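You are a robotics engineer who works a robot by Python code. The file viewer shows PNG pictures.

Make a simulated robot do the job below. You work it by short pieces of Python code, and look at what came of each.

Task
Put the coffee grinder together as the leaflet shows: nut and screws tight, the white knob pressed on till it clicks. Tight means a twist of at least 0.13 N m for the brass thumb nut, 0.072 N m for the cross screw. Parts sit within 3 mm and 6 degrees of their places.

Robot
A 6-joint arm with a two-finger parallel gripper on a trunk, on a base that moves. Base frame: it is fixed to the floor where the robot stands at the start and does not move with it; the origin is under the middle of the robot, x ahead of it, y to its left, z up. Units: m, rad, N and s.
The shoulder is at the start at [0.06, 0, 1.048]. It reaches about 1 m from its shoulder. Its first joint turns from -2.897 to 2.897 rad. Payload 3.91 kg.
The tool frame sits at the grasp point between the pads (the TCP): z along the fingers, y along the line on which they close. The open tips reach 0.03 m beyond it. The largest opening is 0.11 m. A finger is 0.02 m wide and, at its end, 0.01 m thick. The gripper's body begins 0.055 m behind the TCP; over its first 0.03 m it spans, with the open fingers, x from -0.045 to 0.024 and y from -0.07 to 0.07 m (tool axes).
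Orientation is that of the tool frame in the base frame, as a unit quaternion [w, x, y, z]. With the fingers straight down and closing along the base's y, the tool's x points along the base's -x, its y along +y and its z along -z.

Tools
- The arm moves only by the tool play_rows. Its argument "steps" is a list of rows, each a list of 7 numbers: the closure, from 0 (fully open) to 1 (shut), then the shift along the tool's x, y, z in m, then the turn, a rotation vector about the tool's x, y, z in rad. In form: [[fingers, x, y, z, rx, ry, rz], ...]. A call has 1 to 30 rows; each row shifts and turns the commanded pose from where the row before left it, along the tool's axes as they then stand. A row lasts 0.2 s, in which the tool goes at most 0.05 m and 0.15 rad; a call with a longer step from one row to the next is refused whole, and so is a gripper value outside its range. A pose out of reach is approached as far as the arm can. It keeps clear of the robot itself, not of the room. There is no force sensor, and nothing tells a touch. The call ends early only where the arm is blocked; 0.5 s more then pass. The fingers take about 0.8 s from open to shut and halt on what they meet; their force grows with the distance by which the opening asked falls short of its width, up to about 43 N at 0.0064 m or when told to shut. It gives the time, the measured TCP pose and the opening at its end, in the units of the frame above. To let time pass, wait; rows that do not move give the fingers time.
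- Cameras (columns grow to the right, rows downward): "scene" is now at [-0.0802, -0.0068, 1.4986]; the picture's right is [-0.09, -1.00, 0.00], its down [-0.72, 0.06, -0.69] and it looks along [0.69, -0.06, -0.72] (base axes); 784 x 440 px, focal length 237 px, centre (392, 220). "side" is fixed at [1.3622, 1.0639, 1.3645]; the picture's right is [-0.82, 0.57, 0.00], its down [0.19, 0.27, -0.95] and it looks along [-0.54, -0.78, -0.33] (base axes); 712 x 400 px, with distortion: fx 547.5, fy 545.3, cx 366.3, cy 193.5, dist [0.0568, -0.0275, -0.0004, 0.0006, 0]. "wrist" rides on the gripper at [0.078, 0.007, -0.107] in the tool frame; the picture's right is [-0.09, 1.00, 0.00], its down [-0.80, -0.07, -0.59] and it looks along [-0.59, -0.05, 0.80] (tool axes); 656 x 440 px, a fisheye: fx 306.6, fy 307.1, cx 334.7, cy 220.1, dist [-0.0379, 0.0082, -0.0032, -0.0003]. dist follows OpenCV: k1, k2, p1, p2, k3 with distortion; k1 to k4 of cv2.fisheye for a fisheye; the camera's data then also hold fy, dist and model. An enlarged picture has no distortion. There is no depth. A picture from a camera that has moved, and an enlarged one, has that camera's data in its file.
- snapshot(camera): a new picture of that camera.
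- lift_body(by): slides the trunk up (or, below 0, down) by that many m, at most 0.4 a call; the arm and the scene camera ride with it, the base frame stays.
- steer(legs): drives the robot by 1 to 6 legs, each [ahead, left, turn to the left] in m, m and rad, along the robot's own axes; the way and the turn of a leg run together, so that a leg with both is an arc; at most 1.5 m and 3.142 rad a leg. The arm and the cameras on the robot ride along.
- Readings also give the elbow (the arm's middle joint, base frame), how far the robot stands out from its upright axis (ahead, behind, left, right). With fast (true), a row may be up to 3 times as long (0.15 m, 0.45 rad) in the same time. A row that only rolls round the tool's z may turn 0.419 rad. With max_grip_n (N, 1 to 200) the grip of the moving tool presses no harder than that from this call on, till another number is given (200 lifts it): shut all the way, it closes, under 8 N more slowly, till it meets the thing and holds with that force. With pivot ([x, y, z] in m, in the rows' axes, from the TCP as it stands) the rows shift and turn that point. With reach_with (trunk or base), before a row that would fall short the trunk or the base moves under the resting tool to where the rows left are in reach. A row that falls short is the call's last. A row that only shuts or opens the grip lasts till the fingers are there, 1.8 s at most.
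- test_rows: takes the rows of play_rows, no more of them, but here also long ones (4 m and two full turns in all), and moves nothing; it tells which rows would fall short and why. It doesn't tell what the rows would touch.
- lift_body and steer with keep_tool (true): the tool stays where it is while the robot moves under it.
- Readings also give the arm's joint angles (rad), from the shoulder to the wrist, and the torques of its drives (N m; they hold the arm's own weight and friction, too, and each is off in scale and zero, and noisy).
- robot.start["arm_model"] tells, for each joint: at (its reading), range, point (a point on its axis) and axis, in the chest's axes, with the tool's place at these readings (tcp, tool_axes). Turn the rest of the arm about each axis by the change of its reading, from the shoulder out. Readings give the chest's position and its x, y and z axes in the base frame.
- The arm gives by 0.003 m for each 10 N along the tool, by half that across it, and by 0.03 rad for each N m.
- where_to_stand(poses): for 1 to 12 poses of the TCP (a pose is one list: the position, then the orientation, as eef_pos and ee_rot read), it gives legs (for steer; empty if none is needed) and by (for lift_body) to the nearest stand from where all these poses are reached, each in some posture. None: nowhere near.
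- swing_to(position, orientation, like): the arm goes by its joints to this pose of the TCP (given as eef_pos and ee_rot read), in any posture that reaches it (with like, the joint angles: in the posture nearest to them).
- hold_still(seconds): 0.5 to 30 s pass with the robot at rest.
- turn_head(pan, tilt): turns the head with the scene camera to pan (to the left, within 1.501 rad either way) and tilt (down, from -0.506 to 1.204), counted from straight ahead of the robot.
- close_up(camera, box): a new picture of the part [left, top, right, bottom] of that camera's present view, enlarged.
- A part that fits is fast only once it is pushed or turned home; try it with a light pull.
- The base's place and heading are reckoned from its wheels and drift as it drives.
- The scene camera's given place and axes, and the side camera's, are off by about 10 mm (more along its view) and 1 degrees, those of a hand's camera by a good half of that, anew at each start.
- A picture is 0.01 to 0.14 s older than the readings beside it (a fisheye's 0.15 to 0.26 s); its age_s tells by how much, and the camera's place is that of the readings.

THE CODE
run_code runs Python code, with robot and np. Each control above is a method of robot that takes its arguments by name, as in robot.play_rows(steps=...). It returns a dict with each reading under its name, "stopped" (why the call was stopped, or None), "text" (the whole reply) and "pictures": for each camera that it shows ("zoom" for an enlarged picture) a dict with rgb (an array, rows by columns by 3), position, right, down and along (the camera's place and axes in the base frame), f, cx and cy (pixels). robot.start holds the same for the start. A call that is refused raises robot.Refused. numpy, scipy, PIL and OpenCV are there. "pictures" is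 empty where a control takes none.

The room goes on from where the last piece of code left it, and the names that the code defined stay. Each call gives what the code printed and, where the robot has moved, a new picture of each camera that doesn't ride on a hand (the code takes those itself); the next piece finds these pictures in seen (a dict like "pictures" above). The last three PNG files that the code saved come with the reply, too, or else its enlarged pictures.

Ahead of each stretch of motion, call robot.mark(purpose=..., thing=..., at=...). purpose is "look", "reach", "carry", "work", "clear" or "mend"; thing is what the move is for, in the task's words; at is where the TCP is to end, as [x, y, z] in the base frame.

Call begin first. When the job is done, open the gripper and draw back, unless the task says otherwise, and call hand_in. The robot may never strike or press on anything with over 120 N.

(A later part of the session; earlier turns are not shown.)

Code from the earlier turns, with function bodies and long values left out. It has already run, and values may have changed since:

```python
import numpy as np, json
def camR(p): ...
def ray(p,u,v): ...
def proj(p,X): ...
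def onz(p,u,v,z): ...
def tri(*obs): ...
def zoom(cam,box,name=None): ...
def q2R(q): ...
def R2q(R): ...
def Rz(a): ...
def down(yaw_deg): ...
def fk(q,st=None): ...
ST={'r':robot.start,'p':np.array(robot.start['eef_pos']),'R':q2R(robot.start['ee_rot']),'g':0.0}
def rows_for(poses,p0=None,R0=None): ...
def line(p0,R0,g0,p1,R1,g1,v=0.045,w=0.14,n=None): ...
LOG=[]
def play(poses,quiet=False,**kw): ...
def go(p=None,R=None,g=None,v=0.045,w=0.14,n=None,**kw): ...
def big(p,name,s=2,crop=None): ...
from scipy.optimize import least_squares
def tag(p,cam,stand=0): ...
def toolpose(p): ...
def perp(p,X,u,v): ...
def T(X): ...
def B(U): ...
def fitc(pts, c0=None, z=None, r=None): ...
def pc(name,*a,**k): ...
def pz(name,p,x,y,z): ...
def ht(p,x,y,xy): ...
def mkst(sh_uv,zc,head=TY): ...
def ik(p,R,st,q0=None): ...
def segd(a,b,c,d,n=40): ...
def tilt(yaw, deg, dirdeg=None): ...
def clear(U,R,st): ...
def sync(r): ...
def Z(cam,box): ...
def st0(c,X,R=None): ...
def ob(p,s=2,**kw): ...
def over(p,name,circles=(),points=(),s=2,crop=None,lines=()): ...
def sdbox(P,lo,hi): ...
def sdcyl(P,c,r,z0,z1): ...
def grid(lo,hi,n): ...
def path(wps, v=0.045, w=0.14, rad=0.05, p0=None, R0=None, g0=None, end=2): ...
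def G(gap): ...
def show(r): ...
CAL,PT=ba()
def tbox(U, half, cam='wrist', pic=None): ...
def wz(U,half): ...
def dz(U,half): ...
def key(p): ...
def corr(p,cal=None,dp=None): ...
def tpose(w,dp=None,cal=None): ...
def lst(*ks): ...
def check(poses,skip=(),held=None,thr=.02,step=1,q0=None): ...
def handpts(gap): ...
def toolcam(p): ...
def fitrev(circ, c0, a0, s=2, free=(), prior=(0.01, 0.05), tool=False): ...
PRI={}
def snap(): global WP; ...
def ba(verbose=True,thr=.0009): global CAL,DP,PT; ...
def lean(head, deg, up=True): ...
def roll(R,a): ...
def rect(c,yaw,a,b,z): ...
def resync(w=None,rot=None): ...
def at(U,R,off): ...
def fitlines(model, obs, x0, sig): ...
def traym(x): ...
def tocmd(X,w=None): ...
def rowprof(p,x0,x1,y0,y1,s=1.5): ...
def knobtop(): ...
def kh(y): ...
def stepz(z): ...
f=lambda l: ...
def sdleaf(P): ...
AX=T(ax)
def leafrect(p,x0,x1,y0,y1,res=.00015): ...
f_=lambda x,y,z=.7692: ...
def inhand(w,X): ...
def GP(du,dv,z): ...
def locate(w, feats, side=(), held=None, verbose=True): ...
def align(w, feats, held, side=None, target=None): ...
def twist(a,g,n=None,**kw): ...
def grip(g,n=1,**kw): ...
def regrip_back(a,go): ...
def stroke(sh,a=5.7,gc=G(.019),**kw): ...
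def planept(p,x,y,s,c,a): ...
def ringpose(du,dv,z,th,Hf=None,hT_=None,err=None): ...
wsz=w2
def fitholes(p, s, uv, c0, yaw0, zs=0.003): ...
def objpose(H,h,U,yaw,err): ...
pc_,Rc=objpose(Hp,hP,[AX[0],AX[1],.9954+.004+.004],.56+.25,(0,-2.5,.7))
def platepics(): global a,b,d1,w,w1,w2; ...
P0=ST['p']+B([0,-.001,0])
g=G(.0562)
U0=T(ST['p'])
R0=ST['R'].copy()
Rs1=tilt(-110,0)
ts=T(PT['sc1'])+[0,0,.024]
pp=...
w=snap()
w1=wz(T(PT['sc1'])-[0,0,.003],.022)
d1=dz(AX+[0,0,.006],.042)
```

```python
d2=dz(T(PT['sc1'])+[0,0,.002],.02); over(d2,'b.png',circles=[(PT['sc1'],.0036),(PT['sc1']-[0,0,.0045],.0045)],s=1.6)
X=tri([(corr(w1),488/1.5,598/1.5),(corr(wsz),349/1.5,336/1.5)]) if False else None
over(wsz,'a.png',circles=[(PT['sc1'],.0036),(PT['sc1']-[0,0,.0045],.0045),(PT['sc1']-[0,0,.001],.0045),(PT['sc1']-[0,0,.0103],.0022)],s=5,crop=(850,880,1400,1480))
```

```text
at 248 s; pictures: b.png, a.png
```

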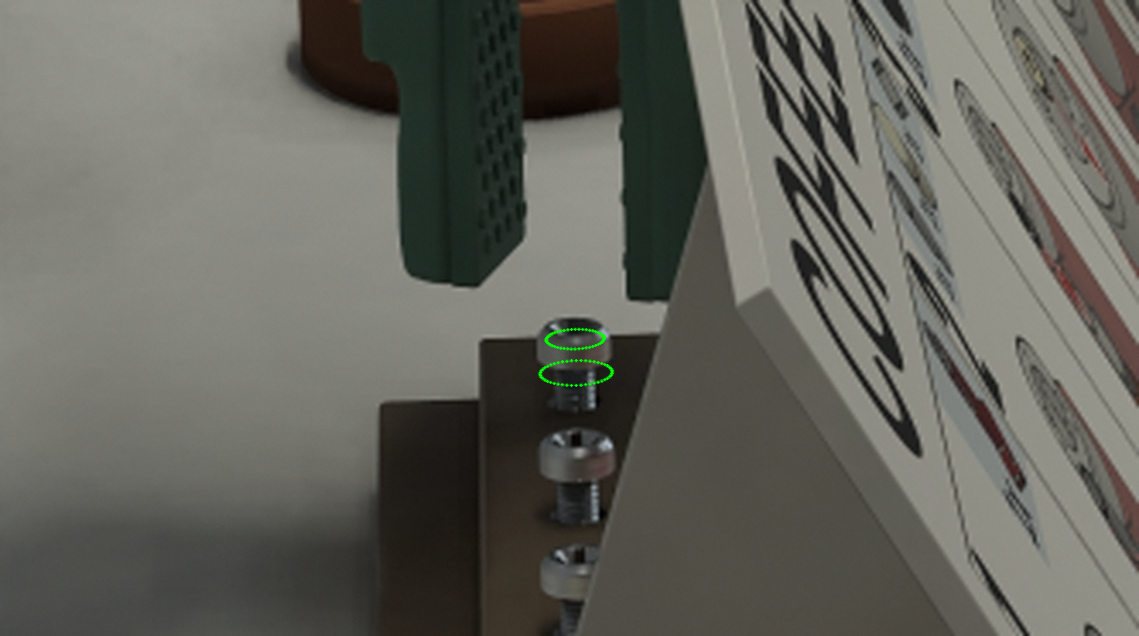

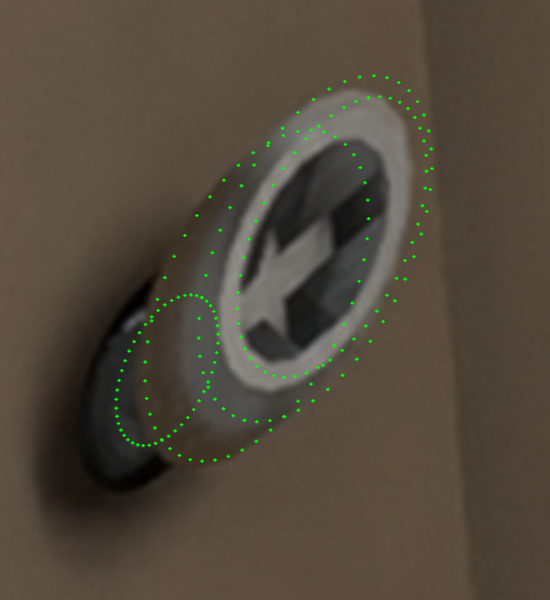

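```python
def pickscrew(px,ztop=.7897,dz_=.0052):
    X=onz(corr(w1),px[0]/1.5,px[1]/1.5,ztop); print('screw',T(X),inhand(w,X)[0])
    tg=tocmd(X+[0,0,.03-dz_]); return X,tg
X,tg=pickscrew((488,598)); tg[2]+=.0005; print(tg-T(ST['p']))
play(path([(tg,Rs1,G(.016))],v=.01))
w=snap(); w1=wz(T(X)-[0,0,.003],.022); over(w1,'a.png',circles=[(X,.0036),(X-[0,0,.004],.0045)],points=[tpose(w)[0]+tpose(w)[1]@[0,0,.025]],s=1.5)
d2=dz(T(PT['sc1'])+[0,0,.002],.02); big(d2,'b.png',1.6)
```

```text
screw [ 0.6577 -0.0165  0.7897] [-0.0007  0.0008  0.0383]
[ 0.0006 -0.0009 -0.013 ]
t 249.6 U [ 0.6599 -0.0177  0.8138] gap 0.0158 stop None err [ 0.3 -3.9  0.6] rot [ 0.004  0.002 -0.003] chest z 1.115
  q [0.531, 1.159, 0.0, 1.309, 0.002, 0.675, 1.391] tau [-0.15, -36.95, -0.27, -4.77, -0.7, -0.07, 0.0]
tcp est [ 0.6602 -0.0174  0.8132] read-cam [-0.6 -0.5  1.2] est-cmd [ 0.6 -3.6  0. ] rot [ 0.0025  0.0037 -0.0046]
at 250 s; pictures: scene, side, a.png, b.png
```

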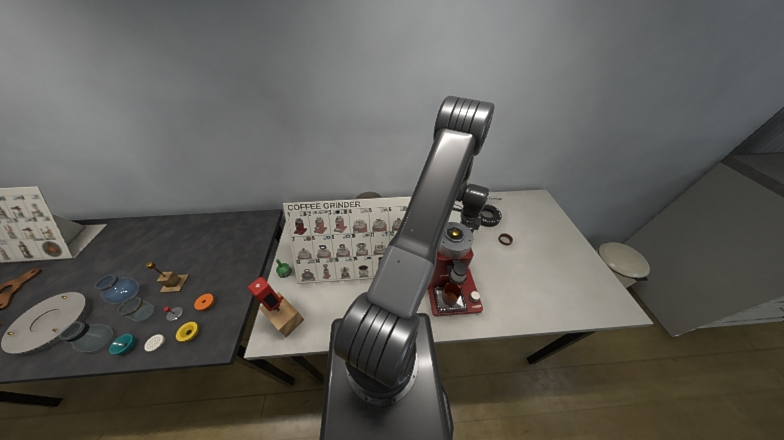

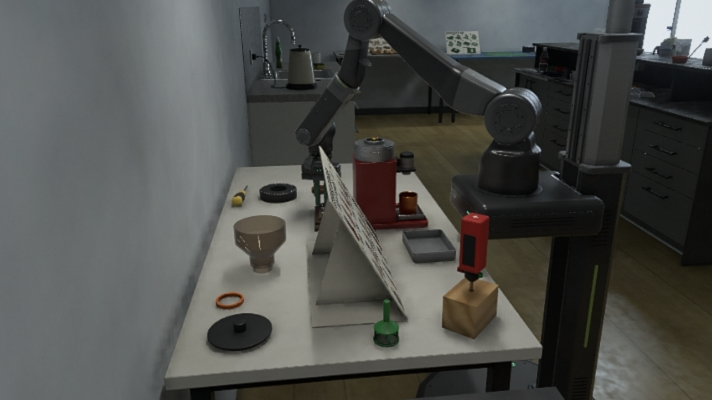

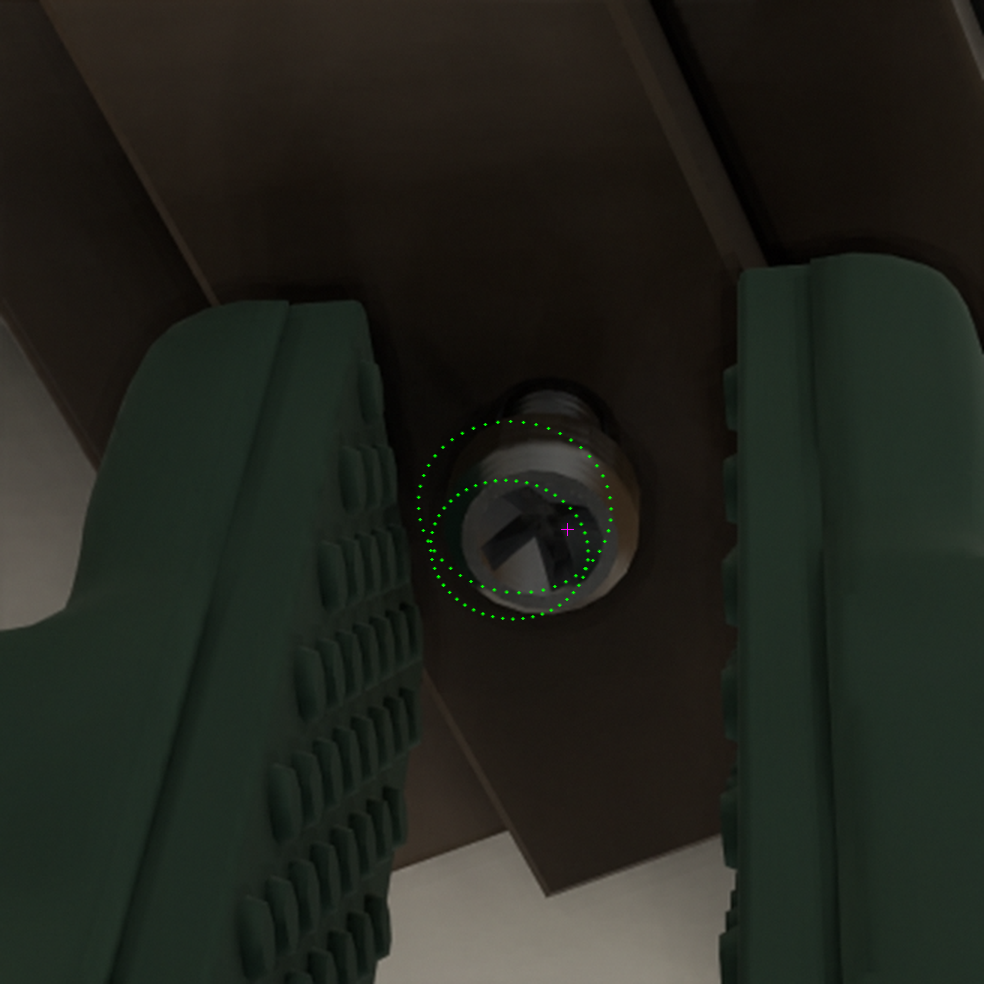

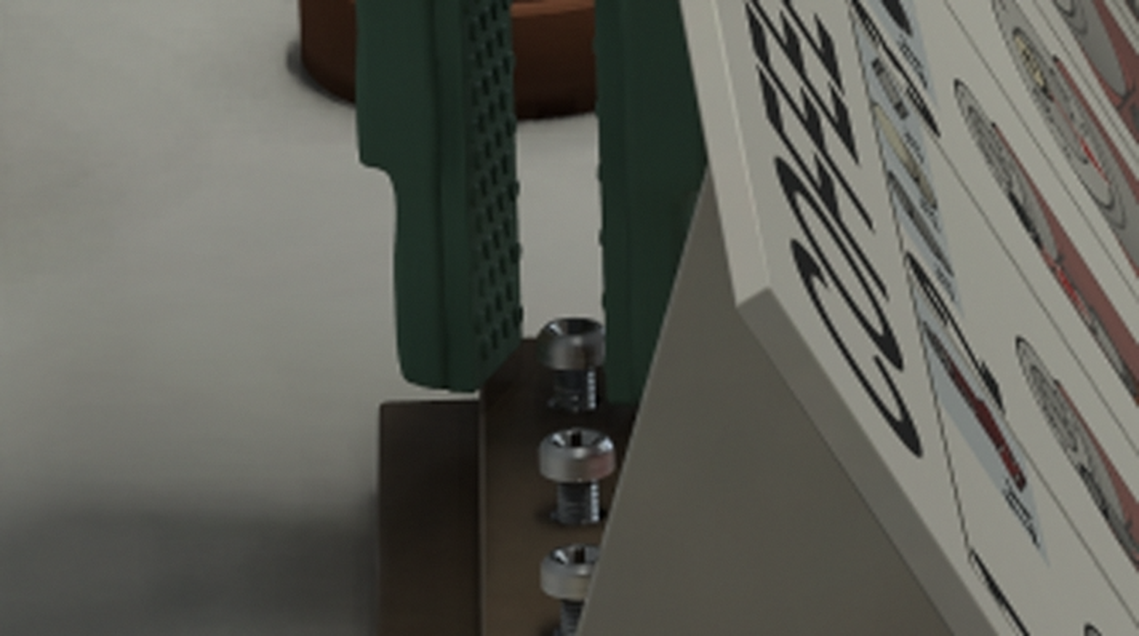

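```python
p1=ST['p']+Rs1@np.array([0,-.001,0]); g=G(.0062)
play([(p1,Rs1,G(.0125)),(p1,Rs1,G(.0125)),(p1,Rs1,g),(p1,Rs1,g)])
w=snap(); w1=wz(T(X)-[0,0,.003],.022); over(w1,'a.png',points=[tpose(w)[0]+tpose(w)[1]@[0,0,.025]],s=1.5)
U0=T(ST['p']); Rh=tilt(-62,0); HL=T(PT['hL']); HR=T(PT['hR']); HB=T(PT['hB'])
hov=np.array([HL[0],HL[1]+.0025,.9996+.03+.018])
pp=path([([U0[0],U0[1],U0[2]+.03],Rs1,g)],v=.018,end=0)
pp+=path([([U0[0]-.003,U0[1]+.005,.97],Rs1,g),([.60,.05,1.075],tilt(-95,0),g),([hov[0],hov[1],1.085],Rh,g),(hov,Rh,g)],rad=.025,end=3,p0=pp[-1][0],R0=Rs1)
q=check(pp,held=.009,thr=.03,skip=('rack',))
for p in pp: print(T(p[0]).round(3))
```

```text
t 250.8 U [ 0.6592 -0.0175  0.813 ] gap 0.0079 stop None err [ 0.5 -4.1 -0.2] rot [-0.003 -0.003 -0.003] chest z 1.115
  q [0.531, 1.155, 0.0, 1.319, -0.002, 0.66, 1.393] tau [-0.53, -36.08, -0.23, -4.84, -0.67, -0.05, 0.06]
tcp est [ 0.6586 -0.0174  0.8134] read-cam [ 1.2 -0.3 -0.9] est-cmd [-0.1 -3.9  0.3] rot [-0.0023 -0.0021 -0.0029]
n 15 close: {('finger', 'nut'): (0.027, 14), ('finger', 'collar'): (0.013, 14), ('finger', 'plate'): (0.018, 14), ('finger', 'head'): (0.021, 14)} 
 qmin [ 0.39  0.3   0.    1.34 -0.    0.68  0.69] qmax [ 0.52  1.12  0.    1.97 -0.    1.02  1.4 ] maxstep 0.12
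[ 0.659 -0.013  0.828]
[ 0.659 -0.013  0.843]
[ 0.658 -0.012  0.869]
[ 0.657 -0.011  0.911]
[ 0.656 -0.009  0.954]
[0.644 0.004 0.992]
[0.626 0.022 1.026]
[0.608 0.041 1.059]
[0.585 0.061 1.076]
[0.56  0.08  1.079]
[0.535 0.099 1.081]
[0.51  0.118 1.083]
[0.495 0.13  1.078]
[0.491 0.133 1.058]
[0.491 0.133 1.048]
at 251 s; pictures: scene, side, a.png
```

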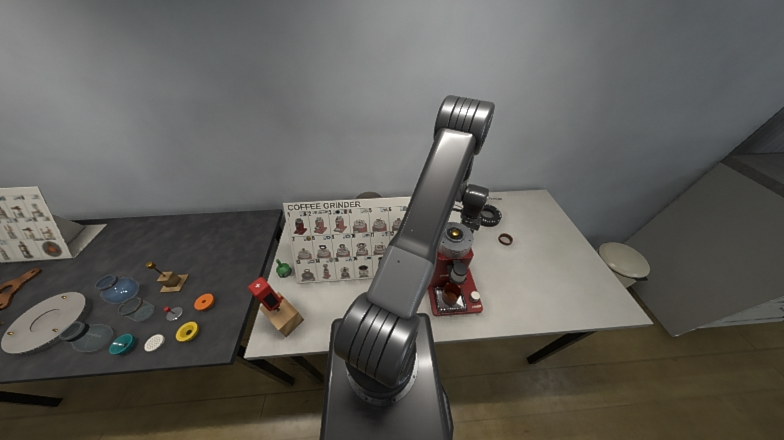

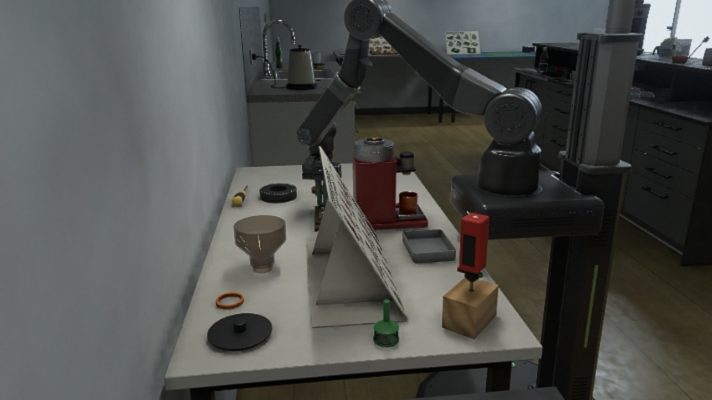

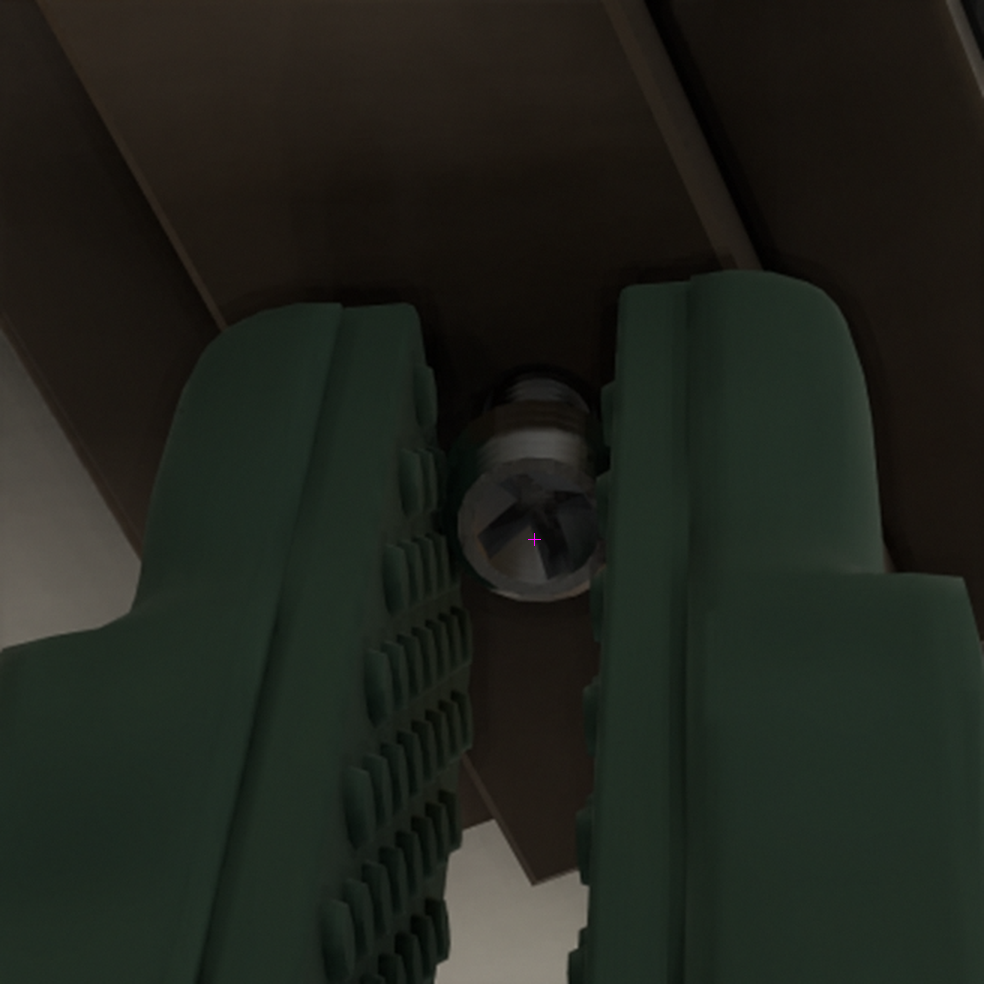

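```python
hov=np.array([HL[0],HL[1]+.0025,.9996+.03+.022])
pp=path([([U0[0],U0[1],U0[2]+.03],Rs1,g)],v=.016,end=0)
pp+=path([([U0[0]-.003,U0[1]+.005,.97],Rs1,g),([.60,.05,1.078],tilt(-95,0),g),([hov[0],hov[1],1.088],Rh,g),(hov,Rh,g)],rad=.025,end=3,p0=pp[-1][0],R0=Rs1)
robot.mark(purpose='carry',thing='cross screw',at=B(hov).tolist())
play(pp)
def screwpics(H,half=.02):
    global w,w1,d1
    w=snap(); w1=wz(H*[1,1,0]+[0,0,1.008],half); wb=dict(w1); wb['rgb']=(255*(w1['rgb']/255)**.75).astype(np.uint8)
    over(wb,'a.png',circles=[(B(H*[1,1,0]+[0,0,.9996]),.0033)],s=1.5)
    d1=dz(H*[1,1,0]+[0,0,1.012],.02); over(d1,'b.png',circles=[(B(H*[1,1,0]+[0,0,.9996]),.0033)],s=1.6)
screwpics(HL)
```

```text
t 254.8 U [0.4901 0.1309 1.052 ] gap 0.0079 stop None err [-1.1 -1.6  0.4] rot [ 0.  0. -0.] chest z 1.1144
  q [0.407, 0.347, 0.0, 1.958, 0.0, 0.834, 0.675] tau [-0.19, -15.72, -0.19, -6.44, -0.78, -0.07, 0.0]
tcp est [0.4902 0.1308 1.0512] read-cam [-0.2  0.3  1.6] est-cmd [-1.  -1.8 -0.4] rot [ 0.0017 -0.0011 -0.0016]
at 255 s; pictures: scene, side, a.png, b.png
```

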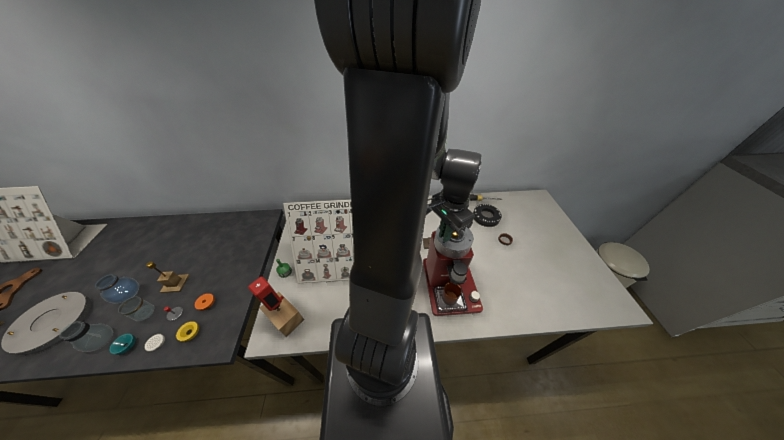

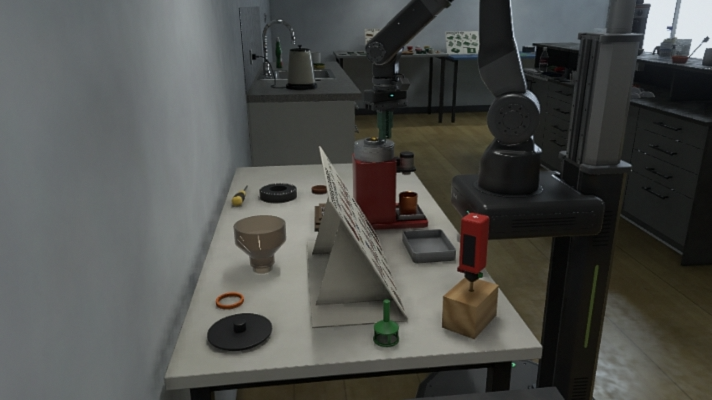

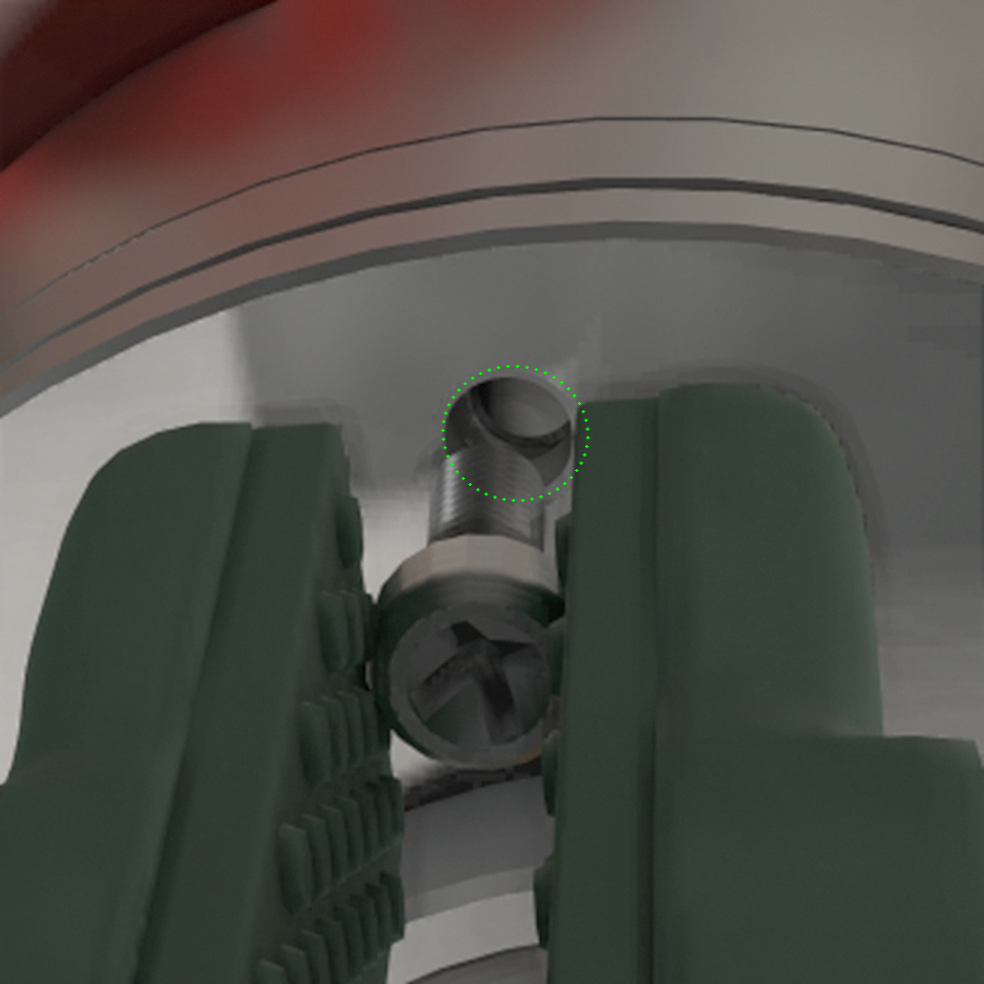

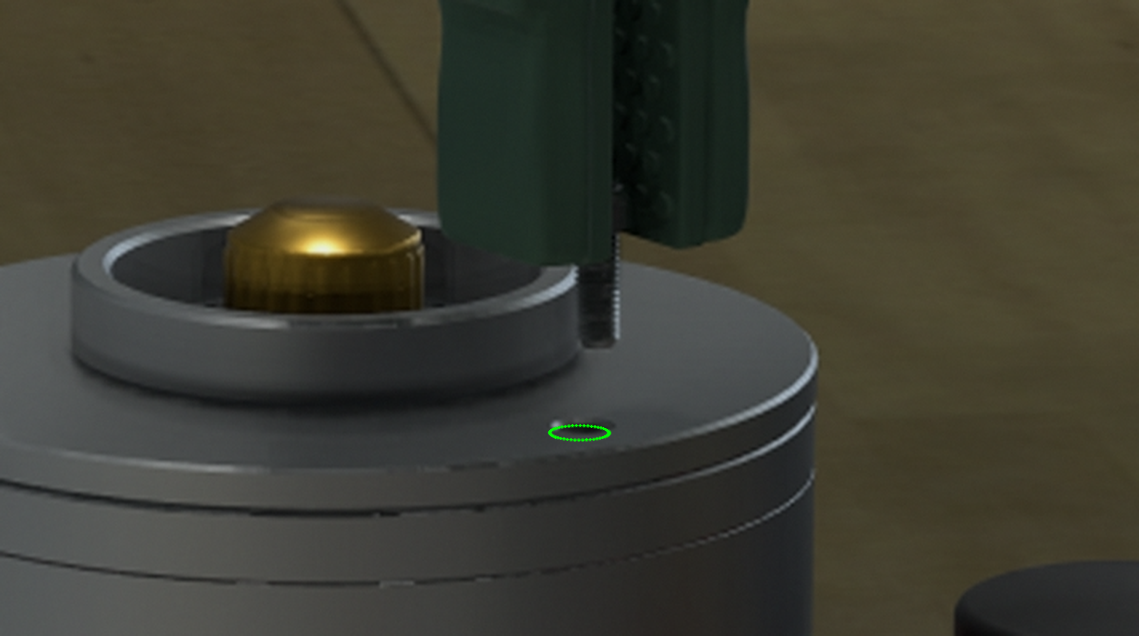

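```python
def offset2(H,wh,wt,sh=None,st=None,hz=None,sw=1.5,ss=1.6,zs=.0005):
    # H hole (table); wh,wt wrist px of hole, tip; sh,st side px; hz known tool z of tip
    Hb=B(H); k=key(w); d0=PRI[k]; qs=corr(d1) if sh is not None else None
    def f(x):
        dp={k:x[:6]}; P=Hb+x[6:9]; q=corr(w1,dp=dp); sc=np.linalg.norm(Hb-q['position'])/q['f']
        r=list((x[:6]-d0)/np.array([.0012]*3+[.002]*3))+list((proj(q,Hb)[0]-np.array(wh)/sw)*sc/.00015)+list((proj(q,P)[0]-np.array(wt)/sw)*sc/np.array([.00015,.0003]))
        if sh is not None:
            sc=np.linalg.norm(Hb-qs['position'])/qs['f']; e=(proj(qs,P)[0]-proj(qs,Hb)[0]-(np.array(st,float)-np.array(sh))/ss)*sc; r+=list(e/np.array([.00015,.0003]))
        t,R=tpose(w,dp); h=R.T@(P-t)
        if hz is not None: r.append((h[2]-hz)/zs)
        f.h=h; return r
    so=least_squares(f,np.r_[d0,0,0,.008],x_scale=.001); f(so.x)
    print('tip-hole mm',(T(so.x[6:9])*1000).round(2),'in hand',(f.h*1000).round(1),'res',np.round(so.fun[6:],1),'cam shift',(T(so.x[:3]-d0[:3])*1000).round(1)); return T(so.x[6:9])
off=offset2(HL*[1,1,0]+[0,0,1.0],(510,436),(489,492),(584,428),(598.5,341))
```

```text
tip-hole mm [-1.28  1.79 10.29] in hand [ 1.1 -0.  40.9] res [-0. -0.  0.  0.  0.  0.] cam shift [0.2 0.  0. ]
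at 255 s; pictures: none, as the robot has not moved
```

```python
P0=ST['p'].copy(); dl=B([-off[0],-off[1],0])
play([(P0+dl+[0,0,-z],Rh,g) for z in (.003,.0065,.008)])
screwpics(HL)
```

```text
t 255.9 U [0.4914 0.1285 1.0442] gap 0.0079 stop None err [-1.1 -2.2  0.6] rot [ 0.  0. -0.] chest z 1.1144
  q [0.41, 0.372, 0.0, 1.96, 0.0, 0.81, 0.672] tau [-0.61, -17.28, -0.22, -5.89, -0.87, -0.1, 0.06]
tcp est [0.4916 0.1284 1.0436] read-cam [-0.3  0.2  1.1] est-cmd [-1.  -2.3  0. ] rot [ 0.0004 -0.     -0.0022]
at 256 s; pictures: scene, side, a.png, b.png
```

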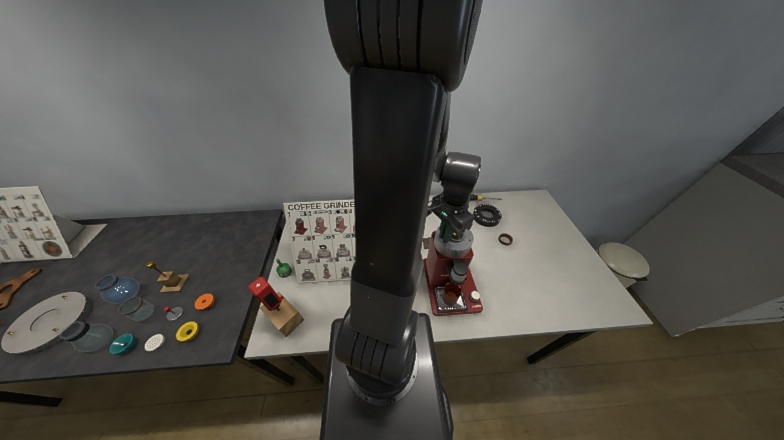

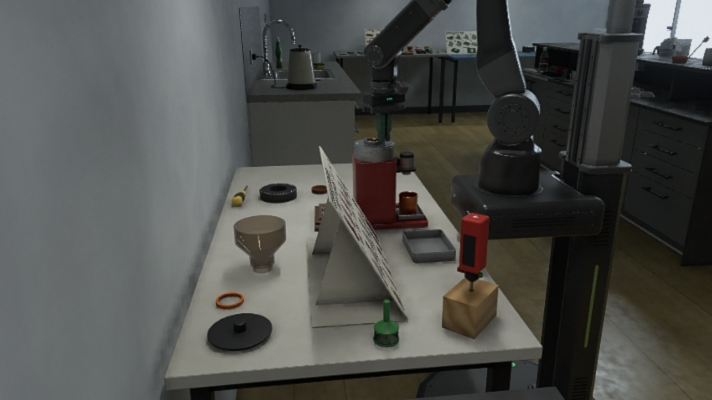

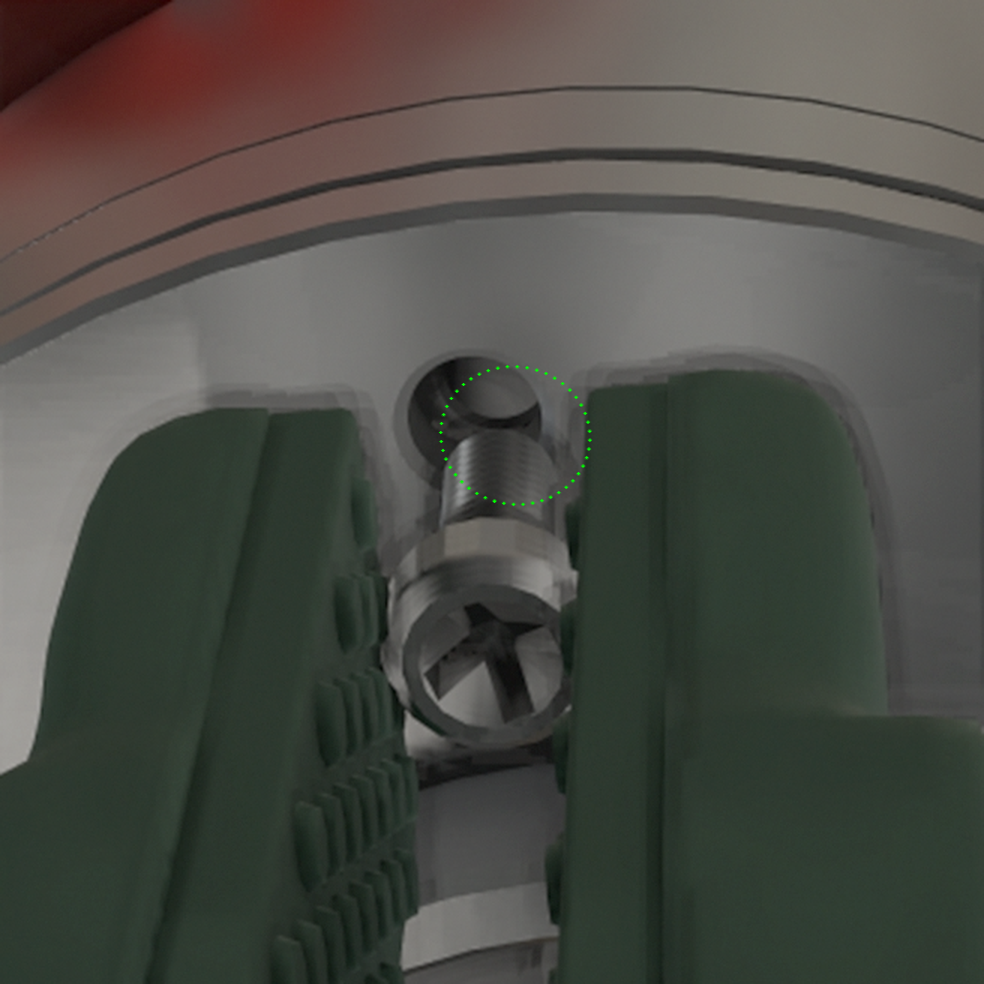

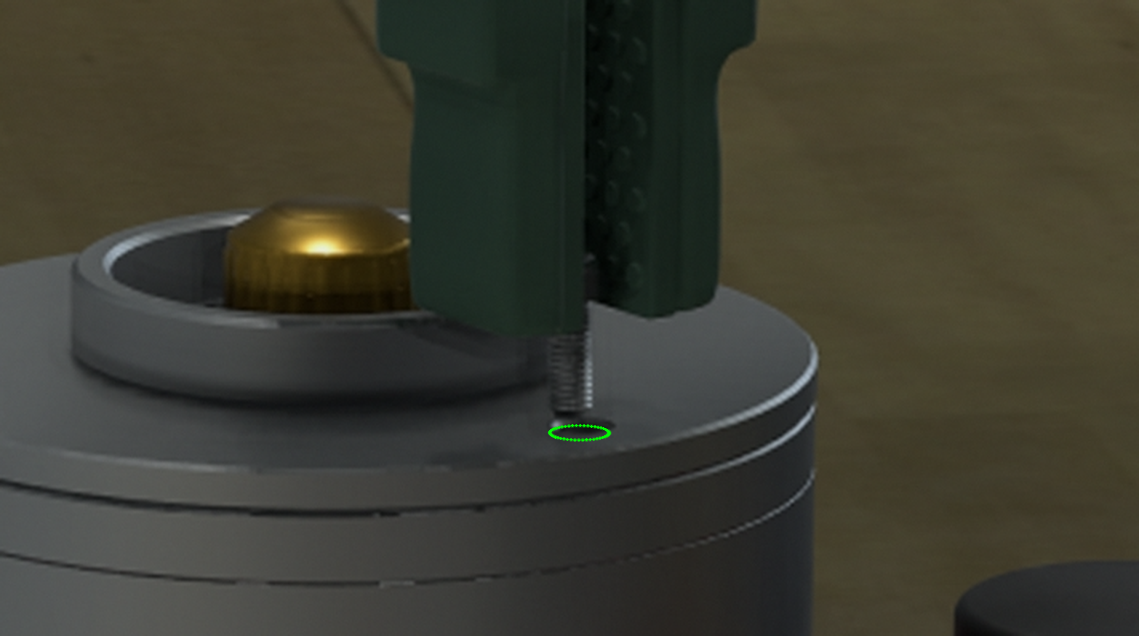

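```python
off=offset2(HL*[1,1,0]+[0,0,1.0],(469,419),(501,476),(584,428),(570,411),hz=.0409)
print(ST['r']['text'])
for l in LOG[-4:]: print(l.split('\n')[0], [x for x in l.split('\n') if x.startswith('joint angles') or x.startswith('chest')])
```

```text
tip-hole mm [ 1.62 -0.72  2.01] in hand [ 1.5 -0.2 41. ] res [ 0.9  0.7 -0.7 -1.1 -0.9 -0.6  0.3] cam shift [ 2.1 -0.4 -0.6]
time_s: 255.9
eef_pos: [0.4952, -0.1129, 1.0442]
ee_rot: [0.0, 0.704, 0.71, 0.0]
finger_gap: 0.0079
joint angles: [0.41, 0.372, 0.0, 1.96, 0.0, 0.81, 0.672]
joint torques: [-0.61, -17.28, -0.22, -5.89, -0.87, -0.1, 0.06]
elbow: [0.4044, 0.1061, 1.5332]
joints allow a turn about the tool's z of: [2.269, -3.665]
trunk travel left (down, up): [-0.53, 0.01]
robot x, y, heading: [0.2816, 0.2192, -0.477]
stands out: [0.426, 0.28, 0.28, 0.28]
chest position: [0.282, 0.217, 1.1144]
chest axes: [[0.887, -0.4618, -0.0005], [0.4618, 0.887, 0.0005], [0.0002, -0.0007, 1.0]]
head pan, tilt: [-0.086, 0.81]
time_s: 249.6 ['joint angles: [0.531, 1.159, 0.0, 1.309, 0.002, 0.675, 1.391]', 'chest position: [0.2812, 0.214, 1.115]', 'chest axes: [[0.887, -0.4618, -0.0014], [0.4618, 0.887, 0.0013], [0.0007, -0.0018, 1.0]]']
time_s: 250.8 ['joint angles: [0.531, 1.155, 0.0, 1.319, -0.002, 0.66, 1.393]', 'chest position: [0.2812, 0.214, 1.115]', 'chest axes: [[0.887, -0.4618, -0.0014], [0.4618, 0.887, 0.0012], [0.0007, -0.0018, 1.0]]']
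time_s: 254.8 ['joint angles: [0.407, 0.347, 0.0, 1.958, 0.0, 0.834, 0.675]', 'chest position: [0.282, 0.2171, 1.1144]', 'chest axes: [[0.887, -0.4618, -0.0004], [0.4618, 0.887, 0.0005], [0.0002, -0.0007, 1.0]]']
time_s: 255.9 ['joint angles: [0.41, 0.372, 0.0, 1.96, 0.0, 0.81, 0.672]', 'chest position: [0.282, 0.217, 1.1144]', 'chest axes: [[0.887, -0.4618, -0.0005], [0.4618, 0.887, 0.0005], [0.0002, -0.0007, 1.0]]']
at 256 s; pictures: none, as the robot has not moved
```

```python
P0=ST['p'].copy(); dl=B([-.0012,.0005,0])
play([(P0+dl+[0,0,-z],Rh,g) for z in (.0006,.001)])
screwpics(HL)
```

```text
t 256.6 U [0.4909 0.128  1.043 ] gap 0.0079 stop None err [-0.5 -3.3  0.4] rot [ 0.  0. -0.] chest z 1.1144
  q [0.412, 0.372, 0.0, 1.963, 0.0, 0.806, 0.672] tau [-0.44, -16.73, -0.25, -5.81, -0.77, -0.11, 0.07]
tcp est [0.4908 0.1285 1.0424] read-cam [ 0.1 -1.   1.2] est-cmd [-0.5 -2.8 -0.2] rot [-0.0005 -0.0003 -0.0027]
at 257 s; pictures: scene, side, a.png, b.png
```

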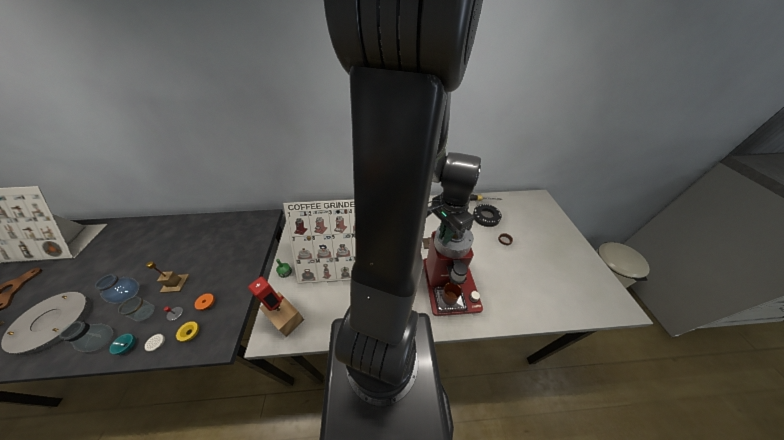

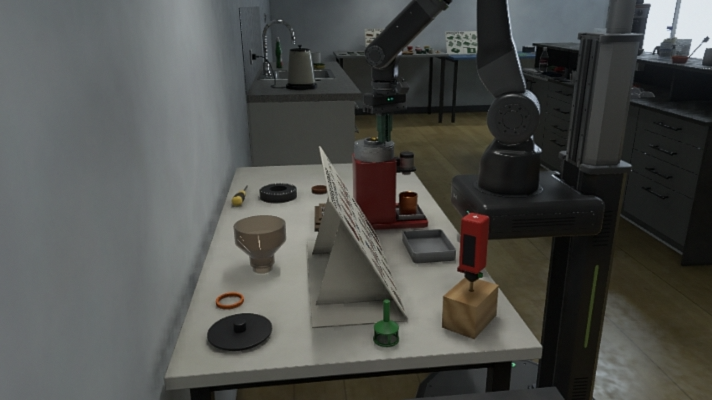

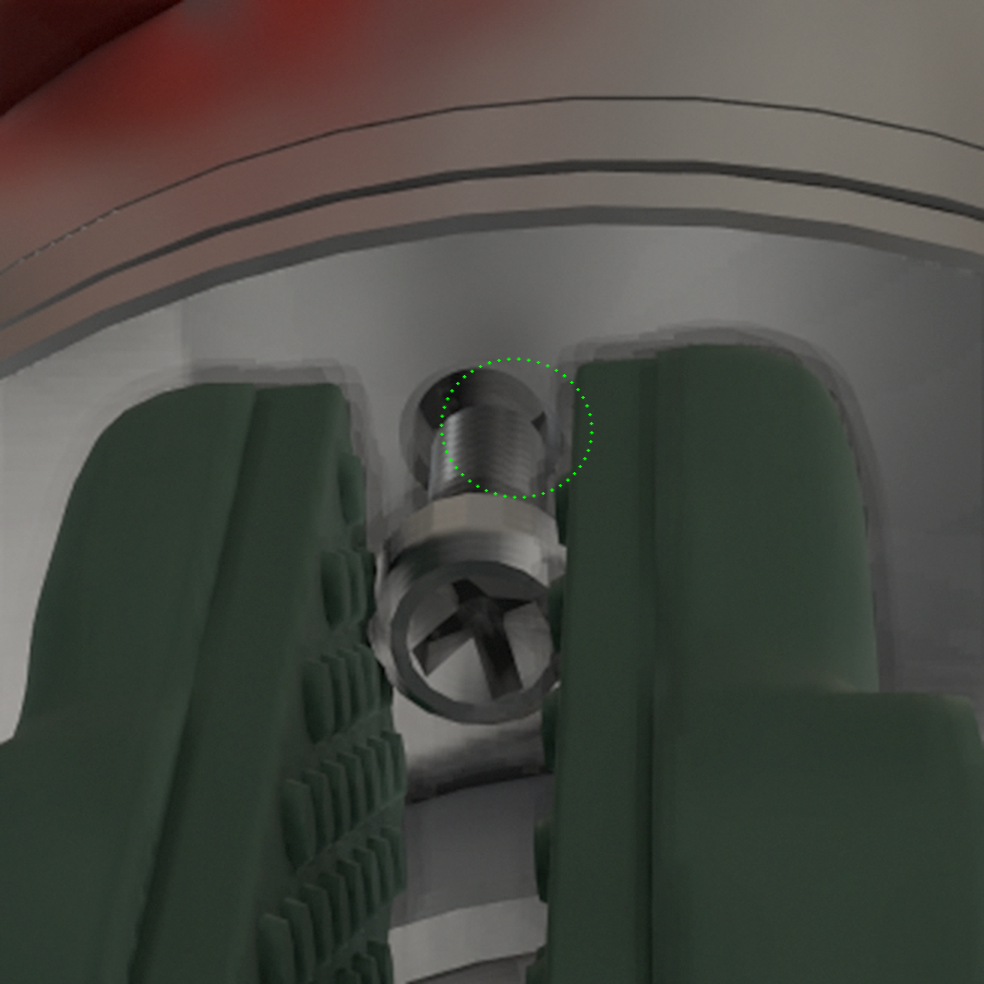

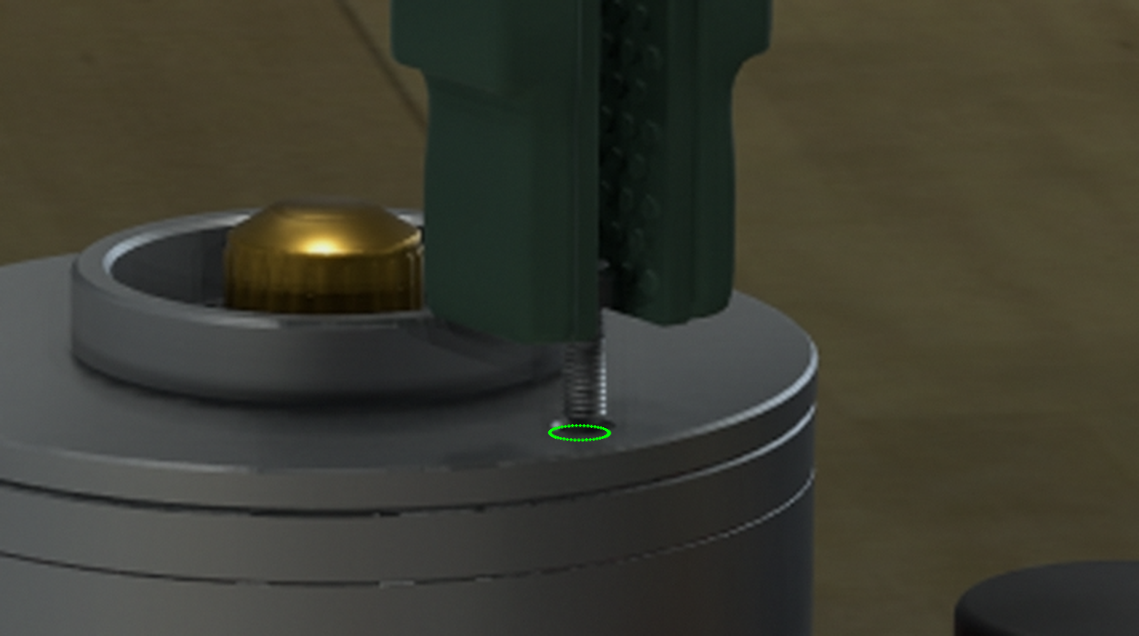

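```python
off=offset2(HL*[1,1,0]+[0,0,1.0],(475,432),(488,451),(584,428),(585.5,418),hz=.0409)
P0=ST['p'].copy(); dl=B([0,-.0003,0])
play([(P0+dl+[0,0,-z],Rh,g) for z in (.0015,.003,.0045,.006)])
screwpics(HL)
```

```text
tip-hole mm [0.12 0.5  1.46] in hand [ 1.7 -0.2 40.9] res [ 1.2  0.8 -1.1 -1.6 -1.3 -0.6 -0. ] cam shift [ 1.5  0.7 -0.1]
t 257.6 U [0.4902 0.1278 1.0382] gap 0.0079 stop None err [-1.1 -3.2  1.6] rot [ 0.  0. -0.] chest z 1.1145
  q [0.414, 0.386, 0.0, 1.967, 0.0, 0.789, 0.668] tau [-0.33, -14.95, -0.38, -4.94, -0.61, -0.19, 0.03]
tcp est [0.4909 0.1275 1.0377] read-cam [-1.4  0.6  1. ] est-cmd [-0.4 -3.5  1.1] rot [-0.0002 -0.0001 -0.0007]
at 258 s; pictures: scene, side, a.png, b.png
```

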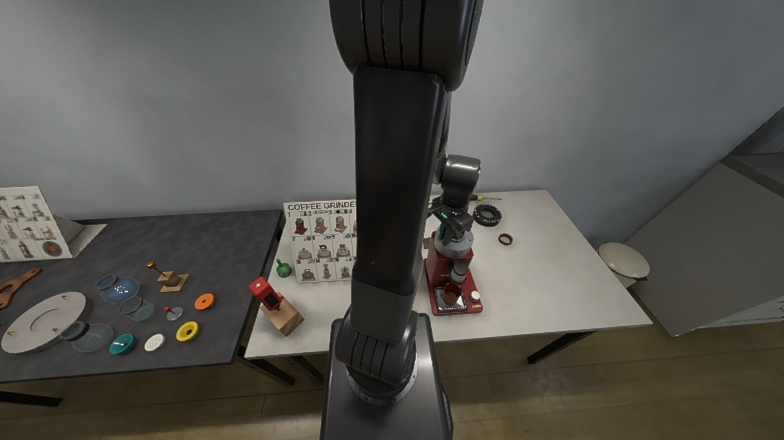

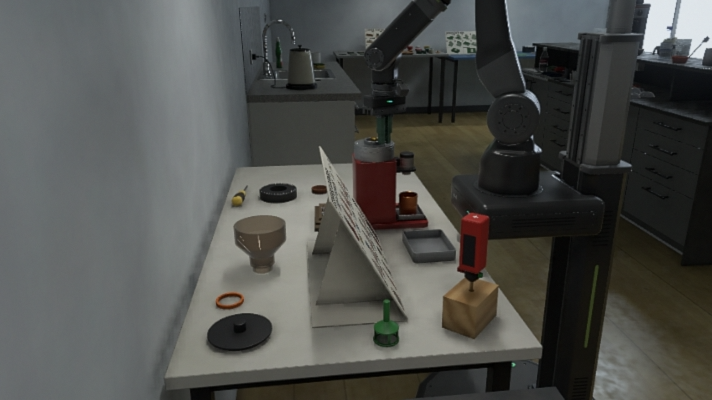

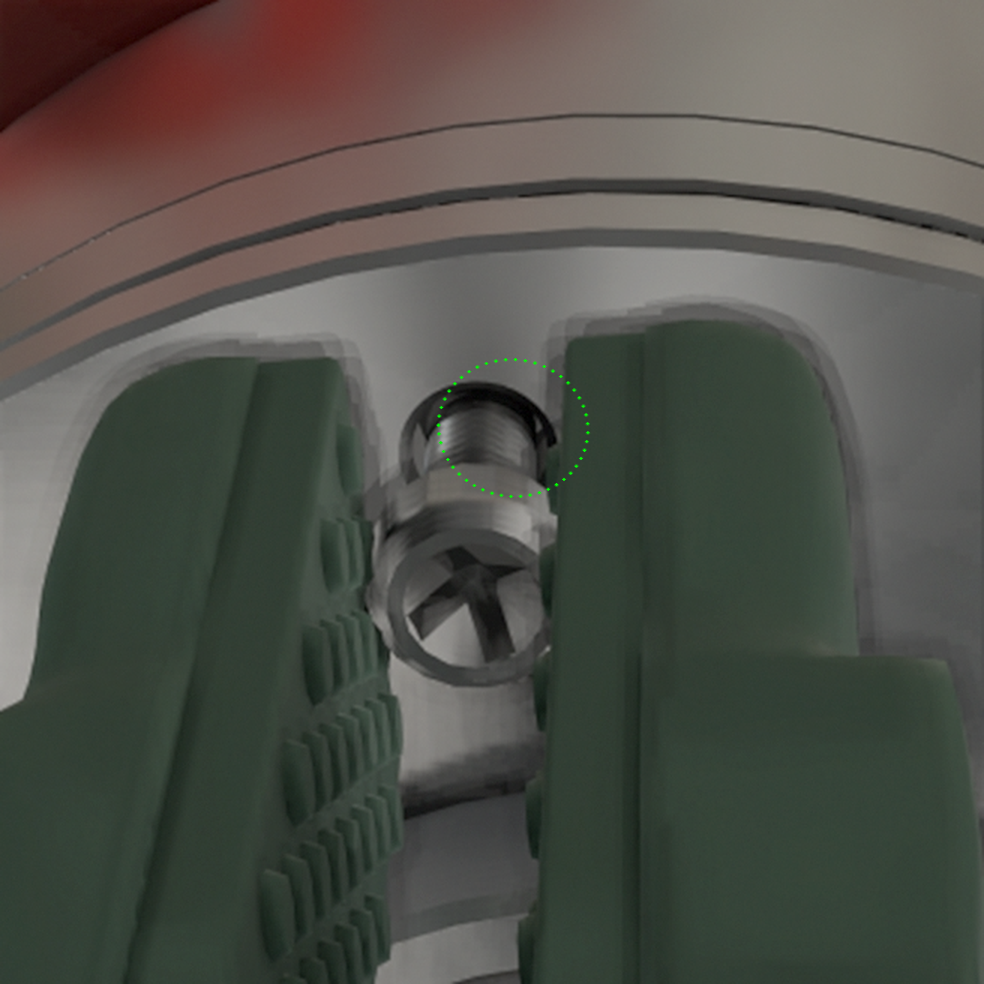

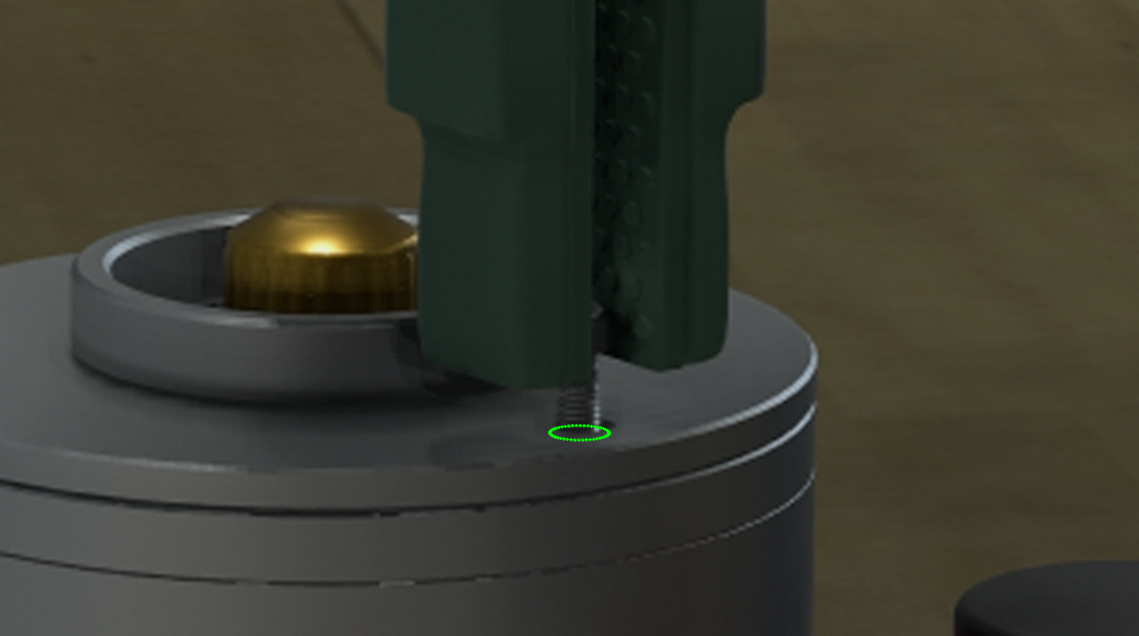

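```python
P0=ST['p'].copy()
play([(P0+[0,0,-z],Rh,g) for z in (.0008,.0016)])
screwpics(HL)
```

```text
t 258.2 U [0.4901 0.128  1.0382] gap 0.0079 stop None err [-1.2 -3.   3.2] rot [-0.003 -0.003  0.001] chest z 1.1145
  q [0.412, 0.384, 0.0, 1.969, -0.002, 0.785, 0.67] tau [-0.56, -12.72, -0.38, -3.47, -0.33, 0.0, 0.08]
tcp est [0.4901 0.1277 1.0382] read-cam [-0.   0.4 -0. ] est-cmd [-1.2 -3.2  3.2] rot [-0.0023 -0.0025 -0.0009]
at 258 s; pictures: scene, side, a.png, b.png
```

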